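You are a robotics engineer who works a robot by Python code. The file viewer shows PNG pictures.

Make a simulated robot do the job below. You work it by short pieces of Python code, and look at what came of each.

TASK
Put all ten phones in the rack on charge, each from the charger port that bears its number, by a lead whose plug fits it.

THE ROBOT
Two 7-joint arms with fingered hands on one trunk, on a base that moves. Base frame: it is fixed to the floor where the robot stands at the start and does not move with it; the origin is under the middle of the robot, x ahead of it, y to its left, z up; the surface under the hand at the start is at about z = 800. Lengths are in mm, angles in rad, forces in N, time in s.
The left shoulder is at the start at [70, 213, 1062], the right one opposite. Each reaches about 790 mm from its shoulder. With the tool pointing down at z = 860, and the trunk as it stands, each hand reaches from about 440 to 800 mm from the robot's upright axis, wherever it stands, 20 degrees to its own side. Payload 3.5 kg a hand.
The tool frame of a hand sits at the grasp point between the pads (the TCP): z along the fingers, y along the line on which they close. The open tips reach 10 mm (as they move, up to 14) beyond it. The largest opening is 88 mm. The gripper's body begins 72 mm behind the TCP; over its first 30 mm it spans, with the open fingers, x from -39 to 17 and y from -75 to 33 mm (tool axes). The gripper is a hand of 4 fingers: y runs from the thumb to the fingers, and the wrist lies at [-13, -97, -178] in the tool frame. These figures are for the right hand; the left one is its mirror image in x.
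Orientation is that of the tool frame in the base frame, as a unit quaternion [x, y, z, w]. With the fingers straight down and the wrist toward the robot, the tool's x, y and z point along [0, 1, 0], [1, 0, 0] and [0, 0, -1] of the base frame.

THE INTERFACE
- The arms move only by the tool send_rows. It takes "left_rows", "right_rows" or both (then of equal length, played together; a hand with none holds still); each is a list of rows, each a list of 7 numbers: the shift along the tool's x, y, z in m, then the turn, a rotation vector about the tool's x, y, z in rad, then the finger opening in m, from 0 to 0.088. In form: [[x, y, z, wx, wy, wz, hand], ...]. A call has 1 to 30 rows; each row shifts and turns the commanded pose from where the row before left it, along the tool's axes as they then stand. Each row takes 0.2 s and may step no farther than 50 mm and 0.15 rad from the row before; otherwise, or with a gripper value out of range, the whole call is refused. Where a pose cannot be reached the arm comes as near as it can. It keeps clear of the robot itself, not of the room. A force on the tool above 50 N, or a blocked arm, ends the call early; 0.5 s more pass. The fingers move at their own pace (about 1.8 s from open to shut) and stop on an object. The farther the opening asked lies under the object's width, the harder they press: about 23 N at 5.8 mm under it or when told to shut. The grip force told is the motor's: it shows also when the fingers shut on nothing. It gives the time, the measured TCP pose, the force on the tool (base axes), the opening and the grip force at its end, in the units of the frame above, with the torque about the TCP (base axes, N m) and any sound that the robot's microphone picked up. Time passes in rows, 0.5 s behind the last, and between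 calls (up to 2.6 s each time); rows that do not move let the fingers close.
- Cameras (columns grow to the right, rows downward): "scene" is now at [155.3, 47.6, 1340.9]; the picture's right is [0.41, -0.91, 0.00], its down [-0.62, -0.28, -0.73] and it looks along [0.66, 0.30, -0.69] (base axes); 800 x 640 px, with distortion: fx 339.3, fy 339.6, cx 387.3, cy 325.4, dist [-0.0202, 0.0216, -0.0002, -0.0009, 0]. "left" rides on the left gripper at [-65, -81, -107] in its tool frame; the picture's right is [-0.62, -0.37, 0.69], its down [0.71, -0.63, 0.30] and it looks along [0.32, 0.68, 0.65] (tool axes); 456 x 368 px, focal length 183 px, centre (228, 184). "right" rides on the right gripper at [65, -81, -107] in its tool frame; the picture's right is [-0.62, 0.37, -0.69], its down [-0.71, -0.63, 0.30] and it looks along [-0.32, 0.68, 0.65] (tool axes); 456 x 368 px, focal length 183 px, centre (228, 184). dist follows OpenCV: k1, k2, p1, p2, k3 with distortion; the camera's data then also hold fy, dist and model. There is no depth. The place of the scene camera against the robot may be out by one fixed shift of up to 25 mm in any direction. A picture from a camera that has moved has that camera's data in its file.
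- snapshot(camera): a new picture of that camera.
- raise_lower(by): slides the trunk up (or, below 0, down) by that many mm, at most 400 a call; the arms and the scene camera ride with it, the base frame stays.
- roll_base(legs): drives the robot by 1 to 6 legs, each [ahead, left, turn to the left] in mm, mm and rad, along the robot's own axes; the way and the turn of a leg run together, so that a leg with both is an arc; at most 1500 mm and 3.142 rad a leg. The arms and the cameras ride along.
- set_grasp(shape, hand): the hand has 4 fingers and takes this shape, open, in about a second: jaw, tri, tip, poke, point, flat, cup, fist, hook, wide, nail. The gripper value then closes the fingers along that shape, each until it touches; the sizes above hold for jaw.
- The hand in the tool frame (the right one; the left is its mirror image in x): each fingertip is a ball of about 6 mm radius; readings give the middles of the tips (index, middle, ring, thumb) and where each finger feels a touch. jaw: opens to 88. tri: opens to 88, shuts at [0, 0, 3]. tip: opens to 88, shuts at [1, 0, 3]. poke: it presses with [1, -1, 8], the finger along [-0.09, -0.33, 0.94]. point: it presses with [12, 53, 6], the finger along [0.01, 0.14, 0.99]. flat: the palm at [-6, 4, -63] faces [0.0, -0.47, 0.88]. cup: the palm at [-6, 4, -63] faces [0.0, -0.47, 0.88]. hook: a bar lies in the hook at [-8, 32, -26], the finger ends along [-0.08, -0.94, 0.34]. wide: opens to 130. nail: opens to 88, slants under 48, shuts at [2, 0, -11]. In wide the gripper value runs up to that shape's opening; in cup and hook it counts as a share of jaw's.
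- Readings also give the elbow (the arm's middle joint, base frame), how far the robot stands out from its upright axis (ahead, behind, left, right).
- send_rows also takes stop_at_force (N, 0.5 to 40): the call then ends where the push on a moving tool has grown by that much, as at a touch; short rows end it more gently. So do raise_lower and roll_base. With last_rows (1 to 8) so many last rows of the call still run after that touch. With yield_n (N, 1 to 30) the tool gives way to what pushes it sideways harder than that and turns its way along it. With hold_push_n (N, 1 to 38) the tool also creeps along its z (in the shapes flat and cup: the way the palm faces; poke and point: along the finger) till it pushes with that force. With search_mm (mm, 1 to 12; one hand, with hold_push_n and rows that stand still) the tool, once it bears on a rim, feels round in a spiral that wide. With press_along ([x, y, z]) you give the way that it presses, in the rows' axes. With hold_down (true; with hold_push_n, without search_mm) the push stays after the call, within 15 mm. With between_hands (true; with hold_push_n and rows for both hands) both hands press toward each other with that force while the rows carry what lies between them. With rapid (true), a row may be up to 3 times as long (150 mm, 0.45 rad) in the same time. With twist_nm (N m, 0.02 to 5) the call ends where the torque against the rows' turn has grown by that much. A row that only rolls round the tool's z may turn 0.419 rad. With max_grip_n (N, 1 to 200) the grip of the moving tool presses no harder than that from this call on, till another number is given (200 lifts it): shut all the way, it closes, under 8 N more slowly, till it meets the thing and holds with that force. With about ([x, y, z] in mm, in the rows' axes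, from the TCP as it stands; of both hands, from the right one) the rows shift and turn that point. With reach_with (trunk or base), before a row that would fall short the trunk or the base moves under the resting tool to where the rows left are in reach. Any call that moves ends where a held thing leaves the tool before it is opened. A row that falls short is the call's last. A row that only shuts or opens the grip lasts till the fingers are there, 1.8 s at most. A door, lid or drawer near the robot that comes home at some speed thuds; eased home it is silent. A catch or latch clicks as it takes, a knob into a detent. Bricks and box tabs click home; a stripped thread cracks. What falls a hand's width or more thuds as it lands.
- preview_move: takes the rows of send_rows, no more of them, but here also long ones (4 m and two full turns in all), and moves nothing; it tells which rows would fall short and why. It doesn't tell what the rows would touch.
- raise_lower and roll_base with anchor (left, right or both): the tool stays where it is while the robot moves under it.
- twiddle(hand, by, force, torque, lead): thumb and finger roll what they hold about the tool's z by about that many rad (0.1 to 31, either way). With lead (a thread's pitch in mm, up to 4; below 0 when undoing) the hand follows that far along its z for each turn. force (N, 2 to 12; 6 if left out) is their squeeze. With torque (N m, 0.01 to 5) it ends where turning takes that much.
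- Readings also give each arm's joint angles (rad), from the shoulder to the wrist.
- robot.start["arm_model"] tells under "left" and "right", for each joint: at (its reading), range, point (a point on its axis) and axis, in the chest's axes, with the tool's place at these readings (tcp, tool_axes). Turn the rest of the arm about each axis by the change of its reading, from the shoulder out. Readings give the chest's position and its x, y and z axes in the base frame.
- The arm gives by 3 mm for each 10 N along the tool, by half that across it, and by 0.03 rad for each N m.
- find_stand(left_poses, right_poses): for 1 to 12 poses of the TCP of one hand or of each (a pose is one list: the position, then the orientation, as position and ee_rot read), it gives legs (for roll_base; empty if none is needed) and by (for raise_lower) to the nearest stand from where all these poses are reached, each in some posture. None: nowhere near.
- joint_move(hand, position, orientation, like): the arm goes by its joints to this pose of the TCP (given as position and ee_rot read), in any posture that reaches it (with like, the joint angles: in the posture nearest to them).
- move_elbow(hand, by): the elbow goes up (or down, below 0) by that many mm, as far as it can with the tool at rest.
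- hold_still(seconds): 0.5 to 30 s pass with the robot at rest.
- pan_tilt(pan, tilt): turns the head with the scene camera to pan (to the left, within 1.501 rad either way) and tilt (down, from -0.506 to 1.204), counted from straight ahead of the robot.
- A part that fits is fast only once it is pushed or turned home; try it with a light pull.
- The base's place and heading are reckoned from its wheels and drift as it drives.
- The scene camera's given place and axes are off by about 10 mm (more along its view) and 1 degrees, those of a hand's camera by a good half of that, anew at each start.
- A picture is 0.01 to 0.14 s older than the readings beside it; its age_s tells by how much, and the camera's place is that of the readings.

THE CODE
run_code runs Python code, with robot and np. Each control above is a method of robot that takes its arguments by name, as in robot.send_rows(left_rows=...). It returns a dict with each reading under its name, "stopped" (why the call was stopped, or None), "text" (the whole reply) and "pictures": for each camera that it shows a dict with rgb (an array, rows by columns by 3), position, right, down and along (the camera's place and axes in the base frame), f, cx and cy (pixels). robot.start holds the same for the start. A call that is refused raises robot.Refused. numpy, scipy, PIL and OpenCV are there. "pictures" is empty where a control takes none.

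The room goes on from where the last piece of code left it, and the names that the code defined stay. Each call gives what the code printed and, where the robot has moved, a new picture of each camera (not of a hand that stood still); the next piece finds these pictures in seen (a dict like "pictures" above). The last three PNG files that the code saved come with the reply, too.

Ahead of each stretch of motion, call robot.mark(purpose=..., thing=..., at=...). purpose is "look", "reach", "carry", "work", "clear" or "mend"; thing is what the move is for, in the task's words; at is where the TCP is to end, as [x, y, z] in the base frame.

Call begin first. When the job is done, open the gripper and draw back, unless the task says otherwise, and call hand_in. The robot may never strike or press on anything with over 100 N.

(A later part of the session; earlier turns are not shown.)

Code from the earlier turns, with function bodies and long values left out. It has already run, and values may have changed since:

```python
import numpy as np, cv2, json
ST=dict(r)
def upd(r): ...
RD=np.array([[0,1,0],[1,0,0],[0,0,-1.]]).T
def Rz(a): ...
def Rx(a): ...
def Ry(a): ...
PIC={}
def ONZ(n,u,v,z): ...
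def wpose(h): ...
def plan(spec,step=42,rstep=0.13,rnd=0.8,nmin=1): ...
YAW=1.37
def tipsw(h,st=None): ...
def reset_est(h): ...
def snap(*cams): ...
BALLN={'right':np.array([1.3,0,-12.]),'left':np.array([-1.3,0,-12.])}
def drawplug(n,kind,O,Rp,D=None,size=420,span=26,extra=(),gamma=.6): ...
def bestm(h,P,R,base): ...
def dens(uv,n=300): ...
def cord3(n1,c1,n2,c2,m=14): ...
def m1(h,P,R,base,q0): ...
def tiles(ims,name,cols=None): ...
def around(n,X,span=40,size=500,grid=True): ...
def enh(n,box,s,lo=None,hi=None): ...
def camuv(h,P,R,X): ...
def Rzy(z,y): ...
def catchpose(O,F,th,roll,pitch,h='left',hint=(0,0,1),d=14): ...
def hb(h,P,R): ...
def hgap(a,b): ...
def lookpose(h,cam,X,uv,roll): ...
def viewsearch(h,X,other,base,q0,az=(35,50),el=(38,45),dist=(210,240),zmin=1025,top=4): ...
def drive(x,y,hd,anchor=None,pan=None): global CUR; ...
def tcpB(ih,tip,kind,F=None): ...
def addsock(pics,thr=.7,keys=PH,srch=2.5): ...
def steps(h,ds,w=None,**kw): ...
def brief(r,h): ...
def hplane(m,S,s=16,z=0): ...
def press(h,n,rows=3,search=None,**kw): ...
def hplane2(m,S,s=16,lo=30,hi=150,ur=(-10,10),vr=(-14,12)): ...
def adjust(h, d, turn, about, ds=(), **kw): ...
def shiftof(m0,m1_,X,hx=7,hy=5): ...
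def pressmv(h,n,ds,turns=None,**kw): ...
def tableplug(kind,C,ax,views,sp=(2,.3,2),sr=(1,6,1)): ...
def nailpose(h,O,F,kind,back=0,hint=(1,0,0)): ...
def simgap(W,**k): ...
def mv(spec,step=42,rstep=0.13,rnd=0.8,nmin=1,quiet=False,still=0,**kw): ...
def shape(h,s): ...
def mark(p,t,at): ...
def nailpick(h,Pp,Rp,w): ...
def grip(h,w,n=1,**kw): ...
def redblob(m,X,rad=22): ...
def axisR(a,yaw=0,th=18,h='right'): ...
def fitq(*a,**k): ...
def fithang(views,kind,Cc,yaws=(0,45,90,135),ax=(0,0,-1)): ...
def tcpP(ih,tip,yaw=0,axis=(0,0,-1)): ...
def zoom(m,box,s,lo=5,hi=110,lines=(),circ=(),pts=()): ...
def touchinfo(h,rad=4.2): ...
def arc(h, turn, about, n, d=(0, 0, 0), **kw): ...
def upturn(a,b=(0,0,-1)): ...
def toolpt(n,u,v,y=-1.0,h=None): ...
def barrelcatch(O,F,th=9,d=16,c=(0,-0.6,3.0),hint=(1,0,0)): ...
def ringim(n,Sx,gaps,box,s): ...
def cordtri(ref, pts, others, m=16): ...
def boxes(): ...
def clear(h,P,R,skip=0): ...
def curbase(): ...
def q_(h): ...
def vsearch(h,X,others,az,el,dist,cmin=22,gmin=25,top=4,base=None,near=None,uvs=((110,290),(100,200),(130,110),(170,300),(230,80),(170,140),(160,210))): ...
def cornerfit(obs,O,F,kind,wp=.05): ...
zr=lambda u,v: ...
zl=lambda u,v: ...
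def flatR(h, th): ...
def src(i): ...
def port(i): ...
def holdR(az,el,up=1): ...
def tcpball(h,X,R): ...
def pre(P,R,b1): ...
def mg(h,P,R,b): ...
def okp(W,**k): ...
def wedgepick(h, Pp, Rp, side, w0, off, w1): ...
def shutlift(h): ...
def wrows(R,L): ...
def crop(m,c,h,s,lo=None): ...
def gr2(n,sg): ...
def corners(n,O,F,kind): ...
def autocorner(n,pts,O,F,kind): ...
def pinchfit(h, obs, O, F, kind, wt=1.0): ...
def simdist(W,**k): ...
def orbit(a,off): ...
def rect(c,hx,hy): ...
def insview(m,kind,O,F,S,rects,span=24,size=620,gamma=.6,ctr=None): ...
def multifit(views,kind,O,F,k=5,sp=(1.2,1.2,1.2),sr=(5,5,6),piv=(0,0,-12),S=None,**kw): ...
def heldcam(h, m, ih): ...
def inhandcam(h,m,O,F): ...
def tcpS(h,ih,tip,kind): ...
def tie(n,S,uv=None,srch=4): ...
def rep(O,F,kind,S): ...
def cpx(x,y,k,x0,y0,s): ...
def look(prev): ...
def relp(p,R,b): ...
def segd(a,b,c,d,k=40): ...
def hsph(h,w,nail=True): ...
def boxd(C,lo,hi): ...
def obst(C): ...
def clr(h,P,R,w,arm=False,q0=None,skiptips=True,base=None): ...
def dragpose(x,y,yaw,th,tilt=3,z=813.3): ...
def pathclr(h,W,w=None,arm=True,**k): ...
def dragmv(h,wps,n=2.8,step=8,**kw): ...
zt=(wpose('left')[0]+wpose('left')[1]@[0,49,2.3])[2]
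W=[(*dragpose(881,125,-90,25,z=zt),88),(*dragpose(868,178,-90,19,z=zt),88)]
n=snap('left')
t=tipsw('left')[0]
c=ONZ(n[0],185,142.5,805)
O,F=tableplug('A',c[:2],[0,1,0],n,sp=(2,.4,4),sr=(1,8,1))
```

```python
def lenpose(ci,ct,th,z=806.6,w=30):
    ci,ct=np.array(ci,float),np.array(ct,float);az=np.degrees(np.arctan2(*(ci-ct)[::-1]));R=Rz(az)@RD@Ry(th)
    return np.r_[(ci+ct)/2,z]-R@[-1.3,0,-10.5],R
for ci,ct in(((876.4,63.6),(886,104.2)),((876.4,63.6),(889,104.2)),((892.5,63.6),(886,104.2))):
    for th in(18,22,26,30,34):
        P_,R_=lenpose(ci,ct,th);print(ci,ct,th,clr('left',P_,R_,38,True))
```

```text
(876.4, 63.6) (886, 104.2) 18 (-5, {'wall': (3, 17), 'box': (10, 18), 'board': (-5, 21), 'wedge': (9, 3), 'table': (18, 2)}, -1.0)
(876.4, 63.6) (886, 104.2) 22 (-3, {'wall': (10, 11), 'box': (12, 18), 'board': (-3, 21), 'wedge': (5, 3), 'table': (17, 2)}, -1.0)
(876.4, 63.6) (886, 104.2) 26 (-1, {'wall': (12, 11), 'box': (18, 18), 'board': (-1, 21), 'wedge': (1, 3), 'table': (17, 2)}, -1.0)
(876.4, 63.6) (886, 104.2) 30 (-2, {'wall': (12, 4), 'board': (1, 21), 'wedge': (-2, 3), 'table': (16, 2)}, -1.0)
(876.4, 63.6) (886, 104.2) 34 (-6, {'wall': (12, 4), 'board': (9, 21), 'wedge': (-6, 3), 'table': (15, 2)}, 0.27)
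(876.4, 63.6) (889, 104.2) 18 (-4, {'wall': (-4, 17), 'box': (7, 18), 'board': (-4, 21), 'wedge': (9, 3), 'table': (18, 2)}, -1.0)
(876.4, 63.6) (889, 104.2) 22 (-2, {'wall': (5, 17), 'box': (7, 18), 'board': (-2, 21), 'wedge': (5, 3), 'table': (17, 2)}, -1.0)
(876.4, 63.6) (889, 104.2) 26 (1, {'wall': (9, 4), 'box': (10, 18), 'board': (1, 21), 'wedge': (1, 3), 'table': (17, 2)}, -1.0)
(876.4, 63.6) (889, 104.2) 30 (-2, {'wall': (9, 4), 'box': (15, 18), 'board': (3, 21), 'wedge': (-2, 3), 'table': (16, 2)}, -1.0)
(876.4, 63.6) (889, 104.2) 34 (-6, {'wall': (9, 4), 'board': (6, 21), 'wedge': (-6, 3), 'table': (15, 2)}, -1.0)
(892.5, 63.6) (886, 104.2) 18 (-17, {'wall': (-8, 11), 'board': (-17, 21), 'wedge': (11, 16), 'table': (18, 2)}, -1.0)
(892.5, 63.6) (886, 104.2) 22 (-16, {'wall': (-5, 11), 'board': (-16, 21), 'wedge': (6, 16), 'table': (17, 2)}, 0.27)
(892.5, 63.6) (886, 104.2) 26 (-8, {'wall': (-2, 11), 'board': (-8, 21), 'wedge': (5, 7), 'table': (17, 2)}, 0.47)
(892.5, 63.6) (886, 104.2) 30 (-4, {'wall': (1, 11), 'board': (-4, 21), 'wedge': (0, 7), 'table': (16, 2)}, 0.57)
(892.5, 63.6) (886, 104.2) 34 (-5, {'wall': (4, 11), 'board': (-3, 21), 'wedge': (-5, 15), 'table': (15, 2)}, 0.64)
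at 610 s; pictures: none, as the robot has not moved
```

```python
import inspect
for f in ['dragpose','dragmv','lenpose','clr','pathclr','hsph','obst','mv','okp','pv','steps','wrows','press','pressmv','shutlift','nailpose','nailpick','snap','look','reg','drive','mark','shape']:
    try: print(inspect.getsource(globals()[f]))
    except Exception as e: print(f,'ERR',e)
```

```text
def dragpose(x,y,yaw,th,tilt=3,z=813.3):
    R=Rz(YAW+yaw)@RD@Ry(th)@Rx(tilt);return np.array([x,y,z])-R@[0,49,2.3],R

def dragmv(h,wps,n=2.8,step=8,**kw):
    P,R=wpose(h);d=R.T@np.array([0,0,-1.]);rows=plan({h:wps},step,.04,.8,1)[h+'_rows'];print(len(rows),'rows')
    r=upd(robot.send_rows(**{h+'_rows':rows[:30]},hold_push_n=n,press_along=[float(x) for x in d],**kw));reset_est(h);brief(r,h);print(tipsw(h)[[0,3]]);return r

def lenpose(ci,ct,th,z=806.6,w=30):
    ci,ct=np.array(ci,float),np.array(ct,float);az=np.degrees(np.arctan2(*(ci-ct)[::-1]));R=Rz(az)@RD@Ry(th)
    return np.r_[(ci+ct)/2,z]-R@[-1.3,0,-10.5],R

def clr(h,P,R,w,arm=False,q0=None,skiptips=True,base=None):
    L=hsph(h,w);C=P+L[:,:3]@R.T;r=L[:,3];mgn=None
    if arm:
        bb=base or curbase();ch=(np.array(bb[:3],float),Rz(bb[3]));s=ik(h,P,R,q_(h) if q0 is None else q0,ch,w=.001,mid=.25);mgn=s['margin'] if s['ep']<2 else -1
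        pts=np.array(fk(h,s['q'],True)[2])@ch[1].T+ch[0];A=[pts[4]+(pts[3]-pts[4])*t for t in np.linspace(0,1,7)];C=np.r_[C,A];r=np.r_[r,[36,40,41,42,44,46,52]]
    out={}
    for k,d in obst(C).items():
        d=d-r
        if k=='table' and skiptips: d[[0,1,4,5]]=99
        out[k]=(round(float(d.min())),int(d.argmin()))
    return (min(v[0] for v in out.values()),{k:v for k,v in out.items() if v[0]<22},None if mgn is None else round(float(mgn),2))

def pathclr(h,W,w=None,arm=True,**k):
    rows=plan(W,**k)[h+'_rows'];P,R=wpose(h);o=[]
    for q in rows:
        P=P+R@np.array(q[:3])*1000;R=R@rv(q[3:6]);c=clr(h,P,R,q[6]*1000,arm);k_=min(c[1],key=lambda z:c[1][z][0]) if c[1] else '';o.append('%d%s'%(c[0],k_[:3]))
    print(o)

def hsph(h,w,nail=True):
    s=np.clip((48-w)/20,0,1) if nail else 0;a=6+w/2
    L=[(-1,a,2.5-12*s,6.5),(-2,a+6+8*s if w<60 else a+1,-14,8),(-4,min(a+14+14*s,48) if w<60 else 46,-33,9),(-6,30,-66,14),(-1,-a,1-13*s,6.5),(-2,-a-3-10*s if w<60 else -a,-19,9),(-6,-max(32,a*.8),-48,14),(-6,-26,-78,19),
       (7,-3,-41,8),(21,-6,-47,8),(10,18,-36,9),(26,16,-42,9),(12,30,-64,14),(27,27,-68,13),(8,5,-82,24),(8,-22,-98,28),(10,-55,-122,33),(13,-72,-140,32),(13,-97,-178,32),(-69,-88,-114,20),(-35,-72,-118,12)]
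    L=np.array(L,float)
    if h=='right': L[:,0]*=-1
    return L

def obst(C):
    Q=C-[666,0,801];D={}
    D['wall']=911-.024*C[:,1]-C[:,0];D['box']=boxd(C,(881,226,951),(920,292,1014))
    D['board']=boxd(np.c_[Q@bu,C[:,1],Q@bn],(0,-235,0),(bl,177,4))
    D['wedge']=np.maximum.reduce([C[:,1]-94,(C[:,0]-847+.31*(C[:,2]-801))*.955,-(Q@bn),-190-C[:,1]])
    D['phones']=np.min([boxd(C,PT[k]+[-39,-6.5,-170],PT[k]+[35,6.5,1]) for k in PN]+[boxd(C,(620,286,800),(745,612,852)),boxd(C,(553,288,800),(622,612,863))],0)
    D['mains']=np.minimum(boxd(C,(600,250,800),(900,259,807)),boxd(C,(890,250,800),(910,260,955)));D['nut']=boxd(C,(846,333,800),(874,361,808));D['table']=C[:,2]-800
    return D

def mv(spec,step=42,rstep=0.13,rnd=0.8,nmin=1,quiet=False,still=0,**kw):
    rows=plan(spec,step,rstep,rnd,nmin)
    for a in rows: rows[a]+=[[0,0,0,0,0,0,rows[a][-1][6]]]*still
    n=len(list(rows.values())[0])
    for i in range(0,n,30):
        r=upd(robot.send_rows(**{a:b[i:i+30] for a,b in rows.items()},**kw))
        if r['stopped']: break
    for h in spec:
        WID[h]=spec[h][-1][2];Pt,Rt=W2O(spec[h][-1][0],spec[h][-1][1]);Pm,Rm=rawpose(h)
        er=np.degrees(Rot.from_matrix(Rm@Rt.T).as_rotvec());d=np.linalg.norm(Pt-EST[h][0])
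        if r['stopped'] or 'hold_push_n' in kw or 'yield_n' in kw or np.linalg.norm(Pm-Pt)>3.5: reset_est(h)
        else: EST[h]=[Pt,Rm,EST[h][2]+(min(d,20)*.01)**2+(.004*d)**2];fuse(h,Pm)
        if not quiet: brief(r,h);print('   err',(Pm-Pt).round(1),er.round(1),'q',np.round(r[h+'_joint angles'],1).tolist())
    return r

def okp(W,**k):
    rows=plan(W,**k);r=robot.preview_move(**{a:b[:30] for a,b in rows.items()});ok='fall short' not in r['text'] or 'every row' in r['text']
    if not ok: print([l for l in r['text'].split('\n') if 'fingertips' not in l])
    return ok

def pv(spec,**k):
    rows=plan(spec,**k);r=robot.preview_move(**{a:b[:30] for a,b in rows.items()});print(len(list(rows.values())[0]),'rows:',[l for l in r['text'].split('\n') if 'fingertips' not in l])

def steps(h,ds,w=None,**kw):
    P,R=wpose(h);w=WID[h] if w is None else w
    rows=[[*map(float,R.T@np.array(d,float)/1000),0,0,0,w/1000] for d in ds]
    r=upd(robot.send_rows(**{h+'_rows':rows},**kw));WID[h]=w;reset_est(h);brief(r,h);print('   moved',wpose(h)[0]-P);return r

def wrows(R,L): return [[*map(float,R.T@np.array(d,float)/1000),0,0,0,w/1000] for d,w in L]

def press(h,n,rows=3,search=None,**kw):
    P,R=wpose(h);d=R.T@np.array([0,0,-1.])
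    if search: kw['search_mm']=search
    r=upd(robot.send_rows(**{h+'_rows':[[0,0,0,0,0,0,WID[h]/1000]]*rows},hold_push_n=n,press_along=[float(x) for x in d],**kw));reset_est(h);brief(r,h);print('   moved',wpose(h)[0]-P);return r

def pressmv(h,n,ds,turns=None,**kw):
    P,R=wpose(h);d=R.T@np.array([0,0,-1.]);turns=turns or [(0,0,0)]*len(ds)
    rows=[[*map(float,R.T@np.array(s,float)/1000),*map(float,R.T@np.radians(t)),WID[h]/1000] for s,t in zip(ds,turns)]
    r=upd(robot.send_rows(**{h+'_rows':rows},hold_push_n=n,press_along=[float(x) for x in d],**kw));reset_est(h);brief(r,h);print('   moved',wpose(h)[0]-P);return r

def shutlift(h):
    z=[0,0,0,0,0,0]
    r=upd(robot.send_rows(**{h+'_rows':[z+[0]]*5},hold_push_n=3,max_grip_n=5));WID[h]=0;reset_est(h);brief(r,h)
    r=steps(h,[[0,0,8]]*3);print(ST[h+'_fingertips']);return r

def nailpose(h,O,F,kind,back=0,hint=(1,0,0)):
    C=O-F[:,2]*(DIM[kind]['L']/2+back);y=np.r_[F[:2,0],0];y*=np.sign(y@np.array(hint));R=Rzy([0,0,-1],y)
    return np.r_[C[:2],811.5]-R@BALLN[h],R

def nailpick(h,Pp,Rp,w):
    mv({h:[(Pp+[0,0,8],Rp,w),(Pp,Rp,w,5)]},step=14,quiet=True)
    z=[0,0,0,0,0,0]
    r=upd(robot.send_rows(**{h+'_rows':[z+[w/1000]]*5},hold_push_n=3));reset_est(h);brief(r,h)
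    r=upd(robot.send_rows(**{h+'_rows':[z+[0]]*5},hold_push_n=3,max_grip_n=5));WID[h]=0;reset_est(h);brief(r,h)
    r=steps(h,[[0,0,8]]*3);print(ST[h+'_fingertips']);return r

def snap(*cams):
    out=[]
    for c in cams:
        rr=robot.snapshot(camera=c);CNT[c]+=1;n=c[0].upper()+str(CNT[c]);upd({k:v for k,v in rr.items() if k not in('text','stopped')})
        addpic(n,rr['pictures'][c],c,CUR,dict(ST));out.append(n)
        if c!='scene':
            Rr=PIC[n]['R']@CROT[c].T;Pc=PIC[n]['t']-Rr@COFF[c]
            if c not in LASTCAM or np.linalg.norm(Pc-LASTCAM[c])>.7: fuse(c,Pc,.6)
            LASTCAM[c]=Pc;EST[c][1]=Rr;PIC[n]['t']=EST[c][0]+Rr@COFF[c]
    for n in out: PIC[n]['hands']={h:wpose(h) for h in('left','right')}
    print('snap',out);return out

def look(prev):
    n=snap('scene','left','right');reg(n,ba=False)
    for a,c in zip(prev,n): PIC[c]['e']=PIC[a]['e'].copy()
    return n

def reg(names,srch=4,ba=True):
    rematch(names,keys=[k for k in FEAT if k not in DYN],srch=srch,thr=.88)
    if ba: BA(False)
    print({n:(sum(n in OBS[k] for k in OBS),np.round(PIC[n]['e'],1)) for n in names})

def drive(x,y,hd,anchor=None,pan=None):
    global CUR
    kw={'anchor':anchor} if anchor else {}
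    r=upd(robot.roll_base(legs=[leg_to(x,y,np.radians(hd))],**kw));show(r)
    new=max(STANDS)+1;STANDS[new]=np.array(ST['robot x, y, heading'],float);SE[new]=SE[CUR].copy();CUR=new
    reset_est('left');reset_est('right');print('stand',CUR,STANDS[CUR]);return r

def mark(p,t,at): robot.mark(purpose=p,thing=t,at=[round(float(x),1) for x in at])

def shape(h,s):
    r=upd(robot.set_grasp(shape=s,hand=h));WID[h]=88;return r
at 610 s; pictures: none, as the robot has not moved
```

```python
n=snap('scene','left');print(wpose('left'),tipsw('left'),q_('left'),curbase())
from PIL import Image
for k in n:
    im=Image.fromarray(PIC[k]['rgb'] if 'rgb' in PIC[k] else PIC[k]['img']);s=2 if k[0]=='S' else 3
    im.resize((im.width*s,im.height*s),Image.LANCZOS).save('/tmp/v_%s.png'%k[0])
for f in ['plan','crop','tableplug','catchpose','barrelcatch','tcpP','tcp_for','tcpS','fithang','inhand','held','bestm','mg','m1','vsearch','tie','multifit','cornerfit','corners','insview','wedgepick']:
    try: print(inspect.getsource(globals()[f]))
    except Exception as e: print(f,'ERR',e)
```

```text
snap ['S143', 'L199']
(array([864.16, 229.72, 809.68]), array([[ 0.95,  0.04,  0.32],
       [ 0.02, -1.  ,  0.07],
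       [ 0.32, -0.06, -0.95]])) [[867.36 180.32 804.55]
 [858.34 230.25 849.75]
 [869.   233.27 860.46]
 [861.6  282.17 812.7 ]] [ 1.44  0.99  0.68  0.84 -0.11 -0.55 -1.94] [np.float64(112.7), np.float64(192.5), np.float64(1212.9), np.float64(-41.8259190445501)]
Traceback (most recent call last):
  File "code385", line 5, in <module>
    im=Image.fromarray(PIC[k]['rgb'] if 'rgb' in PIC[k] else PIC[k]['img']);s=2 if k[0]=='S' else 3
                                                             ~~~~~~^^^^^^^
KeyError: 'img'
at 610 s; pictures: none, as the robot has not moved
```

```python
for k in ['S143','L199']:
    im=Image.fromarray(PIC[k]['p']['rgb']);s=2 if k[0]=='S' else 3
    im.resize((im.width*s,im.height*s),Image.LANCZOS).save('/tmp/v_%s.png'%k[0])
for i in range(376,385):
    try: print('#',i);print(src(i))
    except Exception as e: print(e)
```

```text
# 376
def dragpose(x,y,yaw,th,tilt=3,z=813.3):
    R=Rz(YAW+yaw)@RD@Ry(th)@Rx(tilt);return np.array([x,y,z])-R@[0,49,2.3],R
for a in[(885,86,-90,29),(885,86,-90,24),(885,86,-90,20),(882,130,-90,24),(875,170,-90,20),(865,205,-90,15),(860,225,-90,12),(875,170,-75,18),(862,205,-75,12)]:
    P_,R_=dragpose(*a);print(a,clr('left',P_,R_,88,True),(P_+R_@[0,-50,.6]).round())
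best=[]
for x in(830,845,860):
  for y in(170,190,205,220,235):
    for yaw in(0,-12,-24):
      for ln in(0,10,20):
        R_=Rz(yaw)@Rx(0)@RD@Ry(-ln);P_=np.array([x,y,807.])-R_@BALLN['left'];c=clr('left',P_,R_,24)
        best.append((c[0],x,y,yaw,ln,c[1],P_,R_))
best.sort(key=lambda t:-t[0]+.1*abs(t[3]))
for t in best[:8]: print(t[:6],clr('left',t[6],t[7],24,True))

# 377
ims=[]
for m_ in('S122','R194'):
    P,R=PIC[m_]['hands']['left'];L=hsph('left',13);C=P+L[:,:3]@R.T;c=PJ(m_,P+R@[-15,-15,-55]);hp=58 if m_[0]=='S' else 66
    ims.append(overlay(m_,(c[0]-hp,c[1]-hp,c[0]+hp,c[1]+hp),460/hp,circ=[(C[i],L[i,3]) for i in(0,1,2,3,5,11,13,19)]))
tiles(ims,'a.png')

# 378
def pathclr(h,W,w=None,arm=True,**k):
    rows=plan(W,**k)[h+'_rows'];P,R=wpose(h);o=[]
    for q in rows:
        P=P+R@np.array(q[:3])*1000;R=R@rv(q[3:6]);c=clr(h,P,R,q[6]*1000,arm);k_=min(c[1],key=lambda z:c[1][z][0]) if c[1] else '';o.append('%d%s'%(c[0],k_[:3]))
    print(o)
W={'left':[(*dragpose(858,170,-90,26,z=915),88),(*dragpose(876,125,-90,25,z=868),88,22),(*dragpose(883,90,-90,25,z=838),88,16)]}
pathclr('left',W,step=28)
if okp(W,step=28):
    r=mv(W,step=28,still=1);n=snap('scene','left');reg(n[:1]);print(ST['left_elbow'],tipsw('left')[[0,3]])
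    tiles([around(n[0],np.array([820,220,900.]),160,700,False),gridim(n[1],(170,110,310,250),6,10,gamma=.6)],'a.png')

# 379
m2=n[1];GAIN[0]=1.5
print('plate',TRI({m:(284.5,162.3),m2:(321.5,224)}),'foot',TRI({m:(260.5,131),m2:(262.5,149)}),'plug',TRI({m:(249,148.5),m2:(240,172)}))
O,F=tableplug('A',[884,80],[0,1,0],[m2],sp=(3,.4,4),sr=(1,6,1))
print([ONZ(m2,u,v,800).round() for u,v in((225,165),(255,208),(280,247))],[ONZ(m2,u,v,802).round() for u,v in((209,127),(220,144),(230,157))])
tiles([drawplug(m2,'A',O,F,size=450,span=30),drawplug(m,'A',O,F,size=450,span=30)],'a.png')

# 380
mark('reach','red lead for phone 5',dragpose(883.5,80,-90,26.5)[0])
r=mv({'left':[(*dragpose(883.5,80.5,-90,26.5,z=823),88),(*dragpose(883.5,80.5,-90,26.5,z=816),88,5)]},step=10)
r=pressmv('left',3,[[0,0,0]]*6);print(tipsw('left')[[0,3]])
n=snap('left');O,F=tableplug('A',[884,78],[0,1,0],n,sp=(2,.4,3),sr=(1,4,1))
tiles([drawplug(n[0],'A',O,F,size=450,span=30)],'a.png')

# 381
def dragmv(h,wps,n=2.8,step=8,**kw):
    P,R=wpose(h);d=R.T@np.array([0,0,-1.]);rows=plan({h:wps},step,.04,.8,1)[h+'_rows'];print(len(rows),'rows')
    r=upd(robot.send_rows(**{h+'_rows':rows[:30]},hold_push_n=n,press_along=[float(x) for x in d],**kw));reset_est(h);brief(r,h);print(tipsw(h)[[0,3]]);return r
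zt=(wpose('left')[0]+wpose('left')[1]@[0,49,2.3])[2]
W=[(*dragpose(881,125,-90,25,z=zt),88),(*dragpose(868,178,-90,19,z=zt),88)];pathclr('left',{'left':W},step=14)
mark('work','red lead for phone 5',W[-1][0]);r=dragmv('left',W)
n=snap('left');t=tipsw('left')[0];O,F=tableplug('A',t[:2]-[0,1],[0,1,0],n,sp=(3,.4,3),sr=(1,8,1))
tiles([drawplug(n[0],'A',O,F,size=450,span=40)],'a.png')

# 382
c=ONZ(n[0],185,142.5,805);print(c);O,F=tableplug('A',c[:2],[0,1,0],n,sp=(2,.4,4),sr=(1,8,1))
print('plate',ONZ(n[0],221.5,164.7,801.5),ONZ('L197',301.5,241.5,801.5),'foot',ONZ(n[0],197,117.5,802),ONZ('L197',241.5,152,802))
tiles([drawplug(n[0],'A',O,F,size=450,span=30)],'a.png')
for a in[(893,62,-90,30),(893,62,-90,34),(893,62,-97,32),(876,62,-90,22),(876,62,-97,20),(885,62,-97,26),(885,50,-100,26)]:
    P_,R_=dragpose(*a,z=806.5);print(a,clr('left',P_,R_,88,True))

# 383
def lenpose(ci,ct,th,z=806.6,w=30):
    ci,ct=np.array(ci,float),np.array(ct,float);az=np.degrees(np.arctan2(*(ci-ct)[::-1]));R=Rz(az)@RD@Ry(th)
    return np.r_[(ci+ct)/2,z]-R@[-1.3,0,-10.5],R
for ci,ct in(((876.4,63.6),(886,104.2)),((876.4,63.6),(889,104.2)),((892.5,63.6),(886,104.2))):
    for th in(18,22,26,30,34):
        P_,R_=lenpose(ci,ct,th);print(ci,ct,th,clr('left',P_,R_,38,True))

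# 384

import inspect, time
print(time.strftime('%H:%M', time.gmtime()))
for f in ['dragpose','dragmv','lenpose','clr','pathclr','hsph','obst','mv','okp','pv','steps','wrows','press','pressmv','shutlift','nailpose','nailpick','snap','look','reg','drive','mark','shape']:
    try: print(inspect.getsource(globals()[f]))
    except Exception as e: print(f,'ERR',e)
at 610 s; pictures: v_S.png, v_L.png
```

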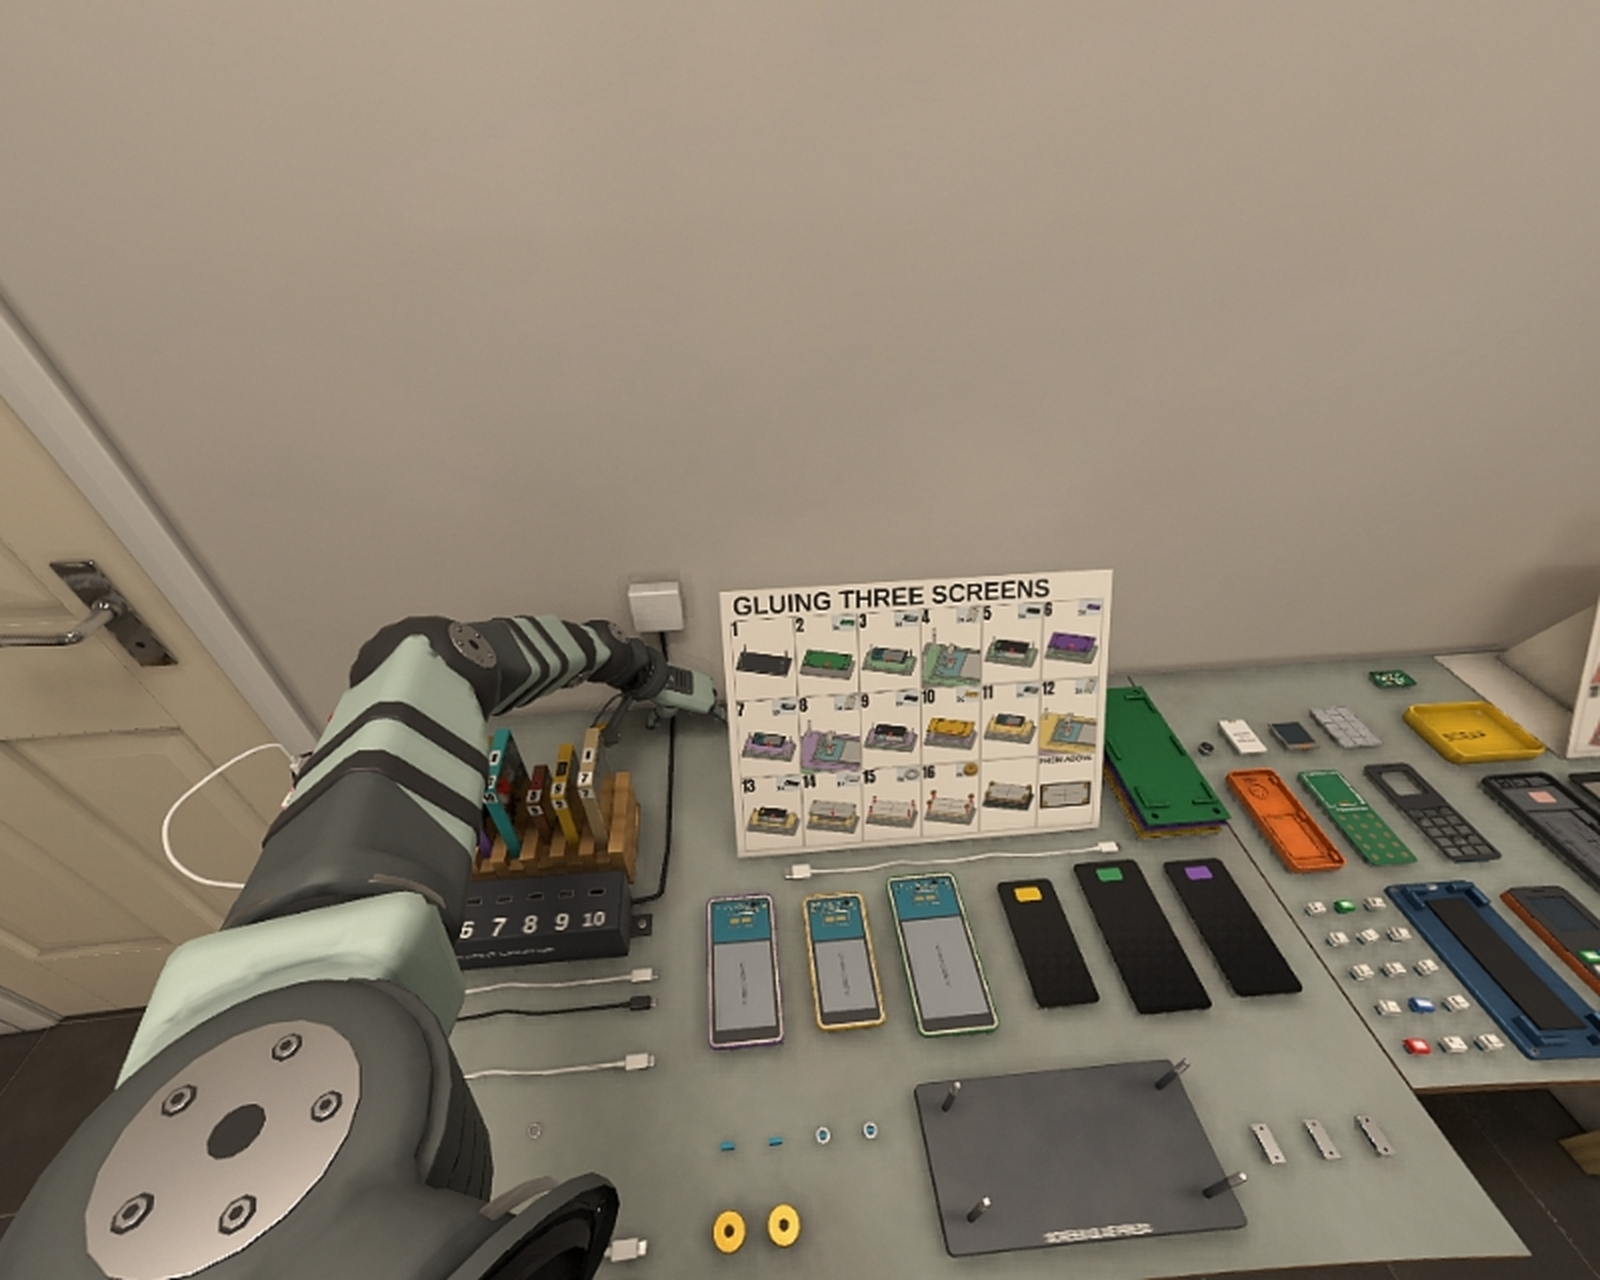

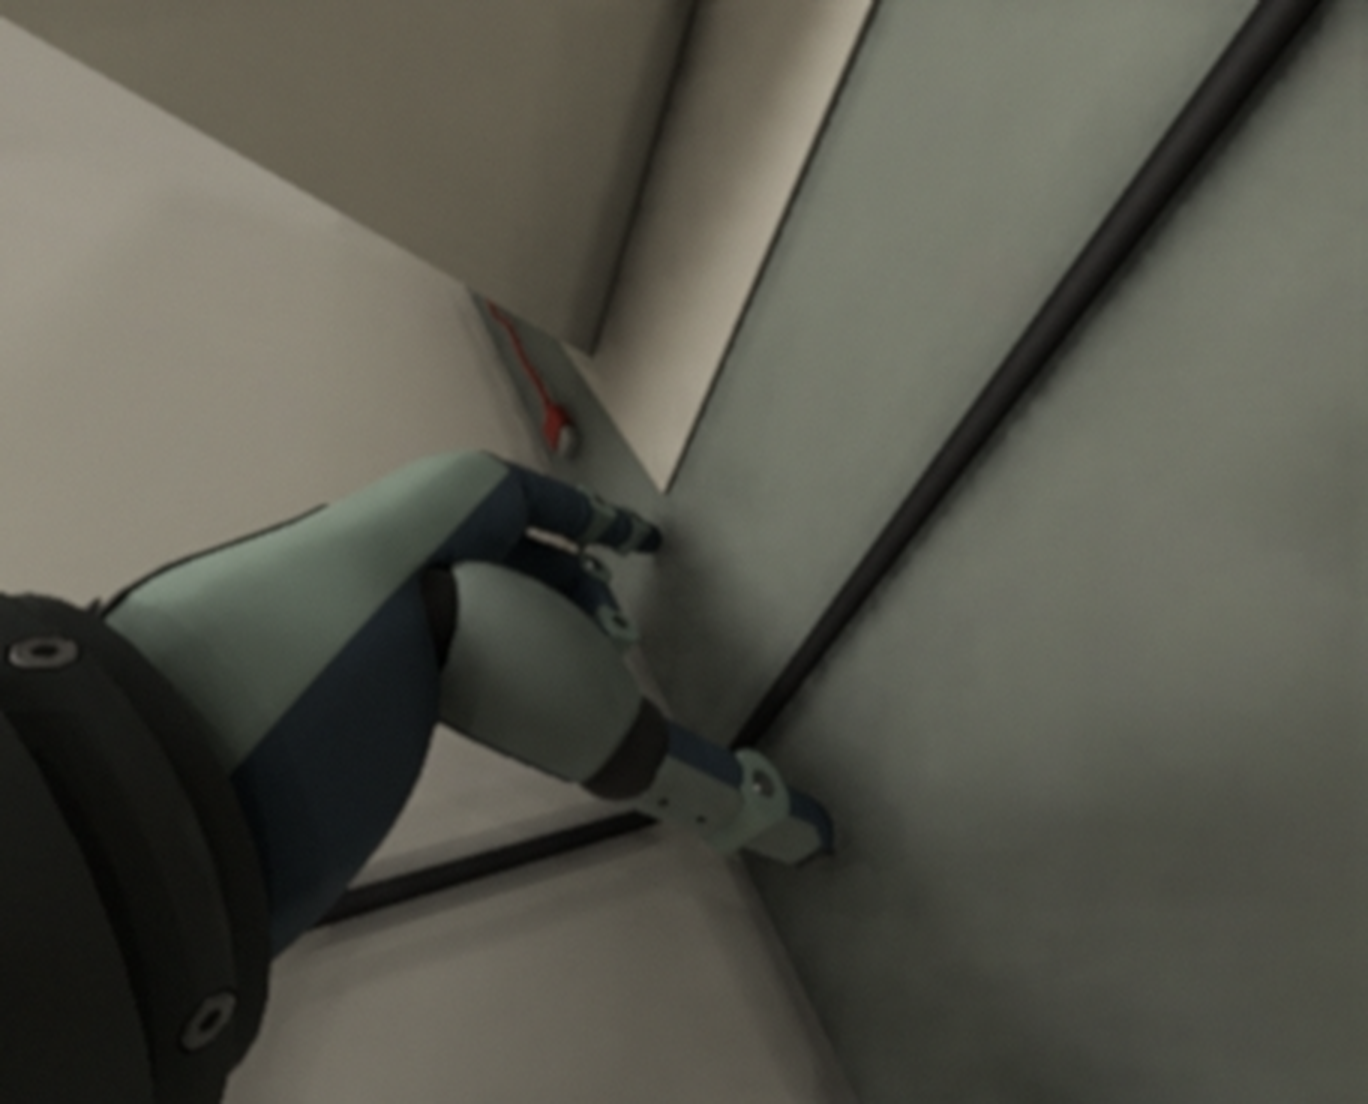

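```python
print('zt',zt)
def forkpose(x,y,yaw,th,w=88,z=805.8,tilt=3):
    R=Rz(YAW+yaw)@RD@Ry(th)@Rx(tilt);a=5.5+w/2
    P=np.array([x,y,0.])-R@[2,a,2.5];P[2]=z-(R@[-5,a,2.3])[2];return P,R
for a in[(884,56,-97,20),(884,56,-93,22),(884,56,-90,22),(884,56,-97,17),(882,100,-88,20),(876,140,-80,16,60),(866,175,-75,12,50),(856,195,-80,10,46),(850,205,-85,10,46)]:
    P_,R_=forkpose(*a);print(a,P_.round(),clr('left',P_,R_,a[4] if len(a)>4 else 88,True))
print()
for yaw in(15,0,-15,-30,-45,-60,-90):
    row=[]
    for x,y in((830,205),(845,200),(855,200),(845,215),(855,215),(865,215),(845,230),(855,230)):
        b=[]
        for ln in(-20,-10,0,10,20,28):
          for tl in(0,-6):
            R_=Rz(yaw)@RD@Ry(-ln)@Rx(tl);P_=np.array([x,y,807.])-R_@BALLN['left'];c=clr('left',P_,R_,26);b.append((c[0],ln,tl))
        row.append(max(b))
    print(yaw,row)
```

```text
zt 812.2805320826291
(884, 56, -97, 20) [885. 105. 812.] (3, {'wall': (6, 11), 'box': (15, 18), 'board': (3, 21), 'wedge': (14, 3)}, 0.19)
(884, 56, -93, 22) [882. 105. 812.] (9, {'wall': (10, 11), 'board': (17, 21), 'wedge': (9, 15)}, 0.51)
(884, 56, -90, 22) [879. 105. 812.] (5, {'wall': (12, 11), 'board': (14, 18), 'wedge': (5, 15)}, 0.58)
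(884, 56, -97, 17) [885. 105. 812.] (2, {'wall': (3, 11), 'box': (8, 18), 'board': (2, 21), 'wedge': (17, 3)}, -1.0)
(882, 100, -88, 20) [875. 149. 812.] (9, {'wall': (12, 11), 'box': (16, 17), 'wedge': (9, 3)}, 0.66)
(876, 140, -80, 16, 60) [866. 174. 811.] (15, {'wall': (15, 13), 'box': (20, 16)}, 0.79)
(866, 175, -75, 12, 50) [855. 203. 811.] (11, {'wall': (18, 13), 'mains': (11, 4)}, 0.87)
(856, 195, -80, 10, 46) [848. 222. 810.] (-1, {'phones': (12, 19), 'mains': (-1, 4)}, 0.81)
(850, 205, -85, 10, 46) [844. 233. 810.] (-1, {'phones': (2, 19), 'mains': (-1, 4)}, 0.76)

15 [(1, 10, 0), (7, 10, 0), (1, 28, -6), (9, 10, -6), (1, 28, -6), (-9, 28, -6), (2, 0, -6), (-2, 10, -6)]
0 [(-8, 0, 0), (5, 0, 0), (-2, 20, -6), (5, 0, 0), (-3, 20, -6), (-13, 28, -6), (7, -10, -6), (-3, 10, -6)]
-15 [(2, 28, 0), (2, 20, 0), (0, -10, -6), (-2, 28, -6), (0, -10, -6), (-8, -20, -6), (-1, -20, 0), (2, -20, -6)]
-30 [(10, 20, 0), (9, 10, -6), (0, 10, -6), (6, 0, -6), (5, 0, -6), (0, -20, -6), (0, -10, 0), (0, -10, 0)]
-45 [(15, 0, 0), (14, -10, -6), (11, -10, -6), (7, -20, 0), (7, -20, 0), (5, -20, -6), (-2, 10, 0), (-2, 0, 0)]
-60 [(11, -20, 0), (16, -20, 0), (16, -20, 0), (2, -10, 0), (2, -10, 0), (2, -20, 0), (-3, 10, 0), (-3, 0, 0)]
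-90 [(6, 0, 0), (10, -10, 0), (10, -20, 0), (-2, -10, 0), (-2, -10, 0), (-2, -20, 0), (-5, 0, -6), (-5, 0, -6)]
at 610 s; pictures: none, as the robot has not moved
```

```python
mark('mend','red lead for phone 5',forkpose(884.3,57,-93,22)[0])
r=mv({'left':[(*dragpose(871,165,-91,21,z=826),88)]},step=16,quiet=True)
r=shape('left','tri');print(ST['left_fingertips'],[(wpose('left')[1].T@(t-wpose('left')[0])).round(1) for t in tipsw('left')])
W={'left':[(*forkpose(881,105,-92,22,z=824),88),(*forkpose(884.3,58,-93,22,z=818),88,16)]};pathclr('left',W,step=22)
if okp(W,step=22):
    r=mv(W,step=22,still=1);n=snap('left');print(tipsw('left'))
    O,F=tableplug('A',[884,79],[0,1,0],n,sp=(2,.4,3),sr=(1,5,1))
    tiles([drawplug(n[0],'A',O,F,size=600,span=36)],'a.png')
```

```text
[[-7.1, 49.7, 2.2], [7.5, 42.7, 4.4], [21.0, -6.3, -46.2], [0.4, -50.9, 1.2]] [array([-7.1, 49.7,  2.2]), array([ 7.5, 42.7,  4.4]), array([ 21. ,  -6.3, -46.2]), array([  0.4, -50.9,   1.2])]
['14box', '11box', '11box', '12wal', '11wal', '10wal', '10wal']
left [882.2 107.6 824.4] F [-0.6, -0.6, 0.0] w 86.0 g 0.1 t 614.1  []
   err [ 0.5  0.5 -0.1] [ 0.  -0.1  0.4] q [1.4, 0.7, 0.7, 0.6, -0.1, -0.5, -1.8]
snap ['L200']
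[[875.36  58.25 817.47]
 [888.83  57.63 820.39]
 [883.69 111.53 875.44]
 [882.55 158.52 825.92]]
fit A score 65.4 shift [ 0.24 -0.    0.3 ] turn [ 0.03 -0.95 -0.18]
A centre [884.24  79.3  803.9 ] axis [-0.02  1.    0.  ]
at 614 s; pictures: scene, left, a.png
```

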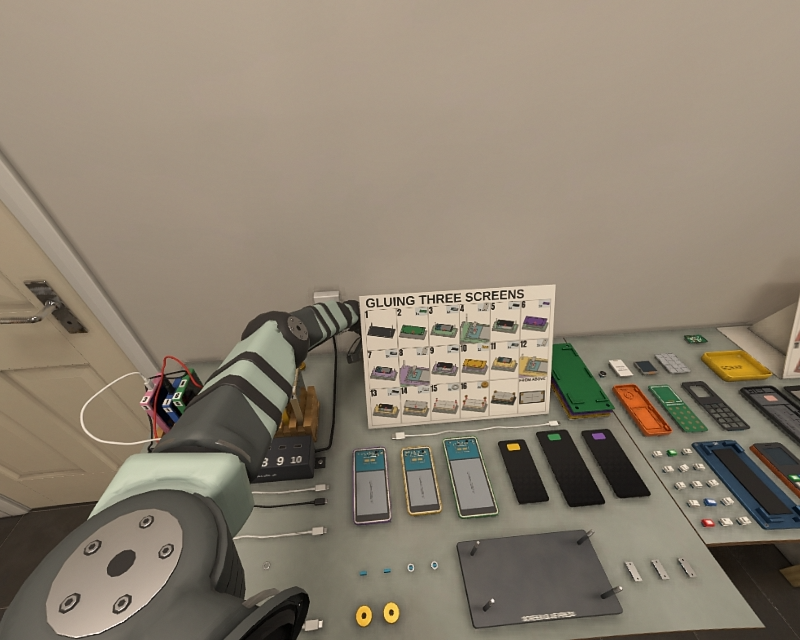

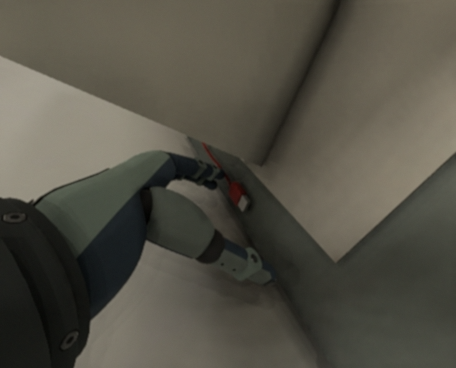

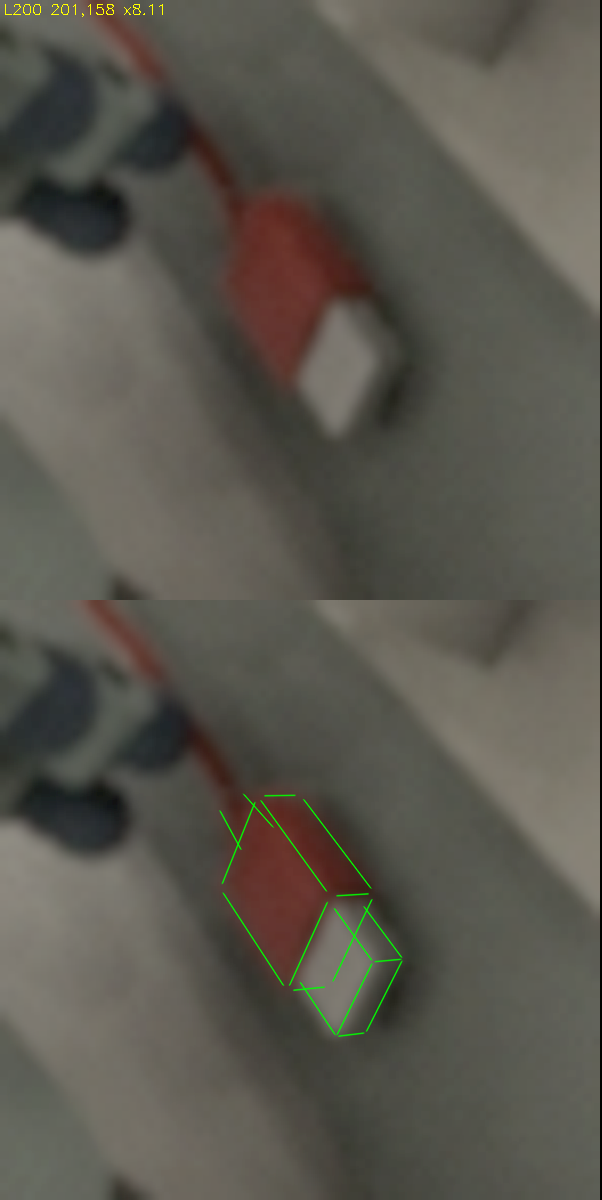

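```python
FK={'i':np.array([-7.1,49.7,2.2]),'m':np.array([7.5,49.7,4.4])}
def forkpose(x,y,yaw,th,w=88,z=806.3,tilt=3):
    R=Rz(YAW+yaw)@RD@Ry(th)@Rx(tilt);a=5.7+w/2
    P=np.array([x,y,0.])-R@[.2,a,3.3];P[2]=z-(R@[-7.1,a,2.2])[2];return P,R
mark('work','red lead for phone 5',forkpose(880,135,-84,18)[0])
r=mv({'left':[(*forkpose(883.7,58,-93,22,z=812),88),(*forkpose(883.7,59,-93,22,z=806.8),88,4)]},step=5,stop_at_force=2);print(tipsw('left')[:2])
W={'left':[(*forkpose(883.7,80,-91,22,z=806.6),88),(*forkpose(882,105,-87,20,z=806.6),88)]};pathclr('left',W,step=10)
r=mv(W,step=7,still=1);n=snap('left');print(tipsw('left'))
t=tipsw('left')[:2].mean(0);O,F=tableplug('A',t[:2]+[0,15],[0,1,0],n,sp=(2,.4,3),sr=(1,8,1))
tiles([drawplug(n[0],'A',O,F,size=600,span=36)],'a.png')
```

```text
left [882.4 108.4 813.8] F [0.5, -0.3, -0.4] w 86.0 g 0.0 t 615.1  []
   err [-1.  -0.2 -0.4] [ 0.1 -0.1  0.2] q [1.3, 0.7, 0.7, 0.6, -0.1, -0.6, -1.8]
[[876.46  59.07 806.62]
 [889.92  58.46 809.59]]
['9wal', '9wal', '10wal', '10wal', '11wal', '11wal']
left [876.6 154.4 813.6] F [0.4, -0.5, 0.1] w 87.2 g 0.0 t 617.3  []
   err [1.8 0.7 0.2] [ 0.1 -0.2 -0.3] q [1.4, 0.8, 0.7, 0.8, -0.1, -0.5, -1.8]
snap ['L201']
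[[874.6  107.88 806.2 ]
 [888.26 105.47 809.24]
 [879.85 158.6  864.63]
 [872.85 205.34 815.37]]
fit A score 43.2 shift [ 2.56 -0.15  0.66] turn [-0.06  5.94  0.04]
A centre [884.   122.33 804.05] axis [ 0.1   0.99 -0.  ]
at 617 s; pictures: scene, left, a.png
```

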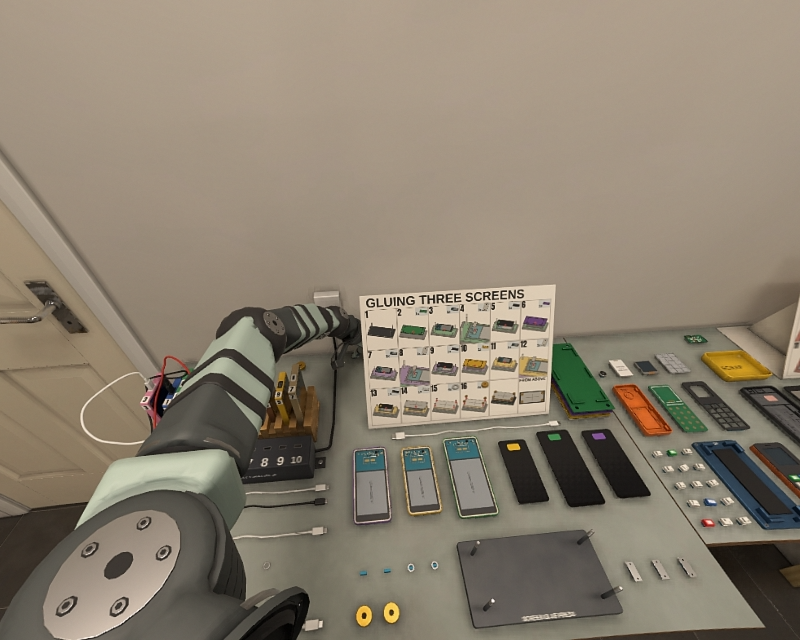

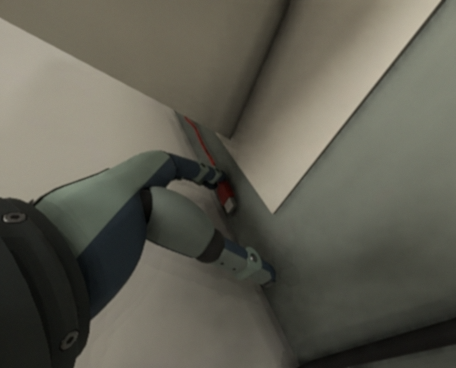

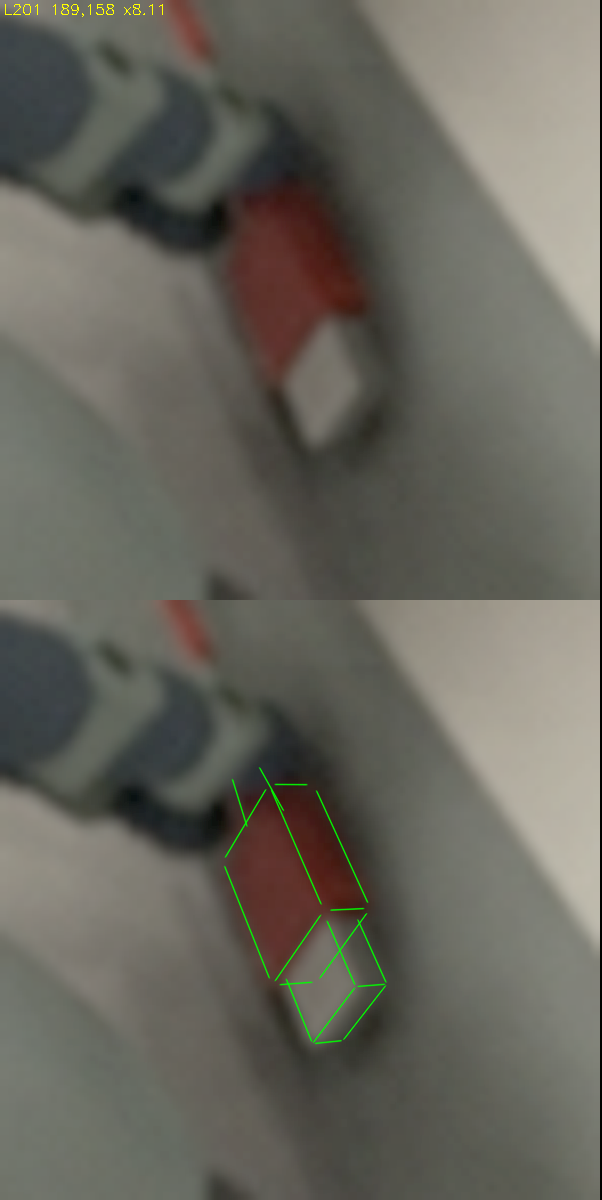

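```python
for a in[(879,132,-77,17,72),(879,132,-74,15,72),(873,160,-70,12,56),(873,160,-70,9,56),(868,182,-70,8,46),(868,182,-70,5,46),(868,182,-75,8,46),(858,190,-78,5,44),(848,193,-85,5,44),(848,193,-85,0,44),(848,193,-90,8,44)]:
    P_,R_=forkpose(*a,tilt=8);print(a,P_.round(),clr('left',P_,R_,a[4],True))
for yaw in(30,22,15,8):
    row=[]
    for x,y in((835,205),(845,200),(852,200),(845,208),(852,208),(860,205)):
        b=[]
        for ln in(-20,-10,0,10,20,28):
          for tl in(0,-6):
            R_=Rz(yaw)@RD@Ry(-ln)@Rx(tl);P_=np.array([x,y,807.])-R_@BALLN['left'];c=clr('left',P_,R_,26);b.append((c[0],ln,tl,min(c[1],key=lambda z:c[1][z][0])))
        row.append(max(b))
    print(yaw,row)
```

```text
(879, 132, -77, 17, 72) [866. 171. 816.] (13, {'wall': (13, 13), 'board': (20, 19), 'wedge': (19, 3)}, 0.87)
(879, 132, -74, 15, 72) [864. 170. 816.] (10, {'wall': (10, 13), 'board': (14, 19), 'wedge': (19, 3)}, 0.87)
(873, 160, -70, 12, 56) [859. 190. 814.] (9, {'wall': (9, 13), 'box': (19, 16)}, 0.89)
(873, 160, -70, 9, 56) [860. 190. 814.] (6, {'wall': (6, 13), 'box': (13, 16)}, 0.81)
(868, 182, -70, 8, 46) [857. 208. 813.] (7, {'wall': (7, 13), 'box': (13, 16), 'mains': (13, 4)}, 0.82)
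(868, 182, -70, 5, 46) [857. 208. 813.] (4, {'wall': (4, 13), 'box': (7, 16), 'mains': (13, 4)}, 0.74)
(868, 182, -75, 8, 46) [859. 208. 813.] (7, {'wall': (7, 13), 'box': (8, 16), 'mains': (11, 4)}, 0.74)
(858, 190, -78, 5, 44) [851. 216. 813.] (7, {'wall': (13, 13), 'box': (8, 16), 'mains': (7, 4)}, 0.7)
(848, 193, -85, 5, 44) [844. 220. 813.] (5, {'box': (10, 16), 'mains': (5, 4)}, 0.67)
(848, 193, -85, 0, 44) [845. 220. 812.] (-3, {'wall': (18, 13), 'box': (-3, 17), 'mains': (5, 4)}, 0.47)
(848, 193, -90, 8, 44) [846. 220. 813.] (5, {'box': (12, 16), 'phones': (19, 19), 'mains': (5, 4)}, 0.67)
30 [(10, 20, 0, 'board'), (9, 28, -6, 'board'), (9, 28, -6, 'mains'), (7, 20, 0, 'mains'), (6, 20, -6, 'mains'), (3, 28, -6, 'wall')]
22 [(5, 10, 0, 'board'), (10, 20, 0, 'wall'), (7, 28, -6, 'wall'), (10, 20, 0, 'wall'), (6, 28, -6, 'mains'), (-1, 28, -6, 'wall')]
15 [(5, 10, 0, 'board'), (7, 10, 0, 'wall'), (3, 28, -6, 'board'), (9, 10, -6, 'wall'), (3, 28, -6, 'board'), (-4, 28, -6, 'wall')]
8 [(3, 0, 0, 'board'), (6, 10, 0, 'wall'), (2, 20, -6, 'wall'), (5, 10, 0, 'wall'), (1, 20, -6, 'wall'), (-6, 28, -6, 'wall')]
at 617 s; pictures: none, as the robot has not moved
```

```python
W={'left':[(*forkpose(879,130,-76,18,74,z=807,tilt=6),74),(*forkpose(873,158,-69,15,60,z=807,tilt=8),60),(*forkpose(866,181,-66,12,50,z=807,tilt=9),50)]};pathclr('left',W,step=10)
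mark('work','red lead for phone 5',W['left'][-1][0])
r=mv(W,step=6,still=1,stop_at_force=3);n=snap('left');print(tipsw('left'))
t=tipsw('left')[:2].mean(0);O,F=tableplug('A',t[:2]+[-3,15],[-.25,1,0],n,sp=(2,.4,3),sr=(1,10,1))
tiles([drawplug(n[0],'A',O,F,size=600,span=36)],'a.png')
```

```text
['12wal', '14wal', '15wal', '14wal', '14wal', '14wal', '13mai']
left [865.4 170.6 815.9] F [0.4, 0.1, 0.4] w 64.3 g 0.1 t 619.1 stopped in row 6 (left hand): the force on the tool changed by as much ['left_touch: [[-11.7, 38.8, 9.9], -, -, -]']
   err [ 13.1 -36.8   0.6] [-0.7 -6.1 -9.7] q [1.5, 0.9, 0.7, 1.0, 0.2, -0.3, -1.7]
snap ['L202']
[[870.92 135.86 806.17]
 [883.27 139.74 809.68]
 [870.14 173.51 867.34]
 [854.29 207.68 816.53]]
fit A score 35.5 shift [-0.69  0.1   3.5 ] turn [ -0.03 -19.2    0.17]
A centre [872.55 156.02 803.8 ] axis [-0.55  0.84 -0.  ]
at 619 s; pictures: scene, left, a.png
```

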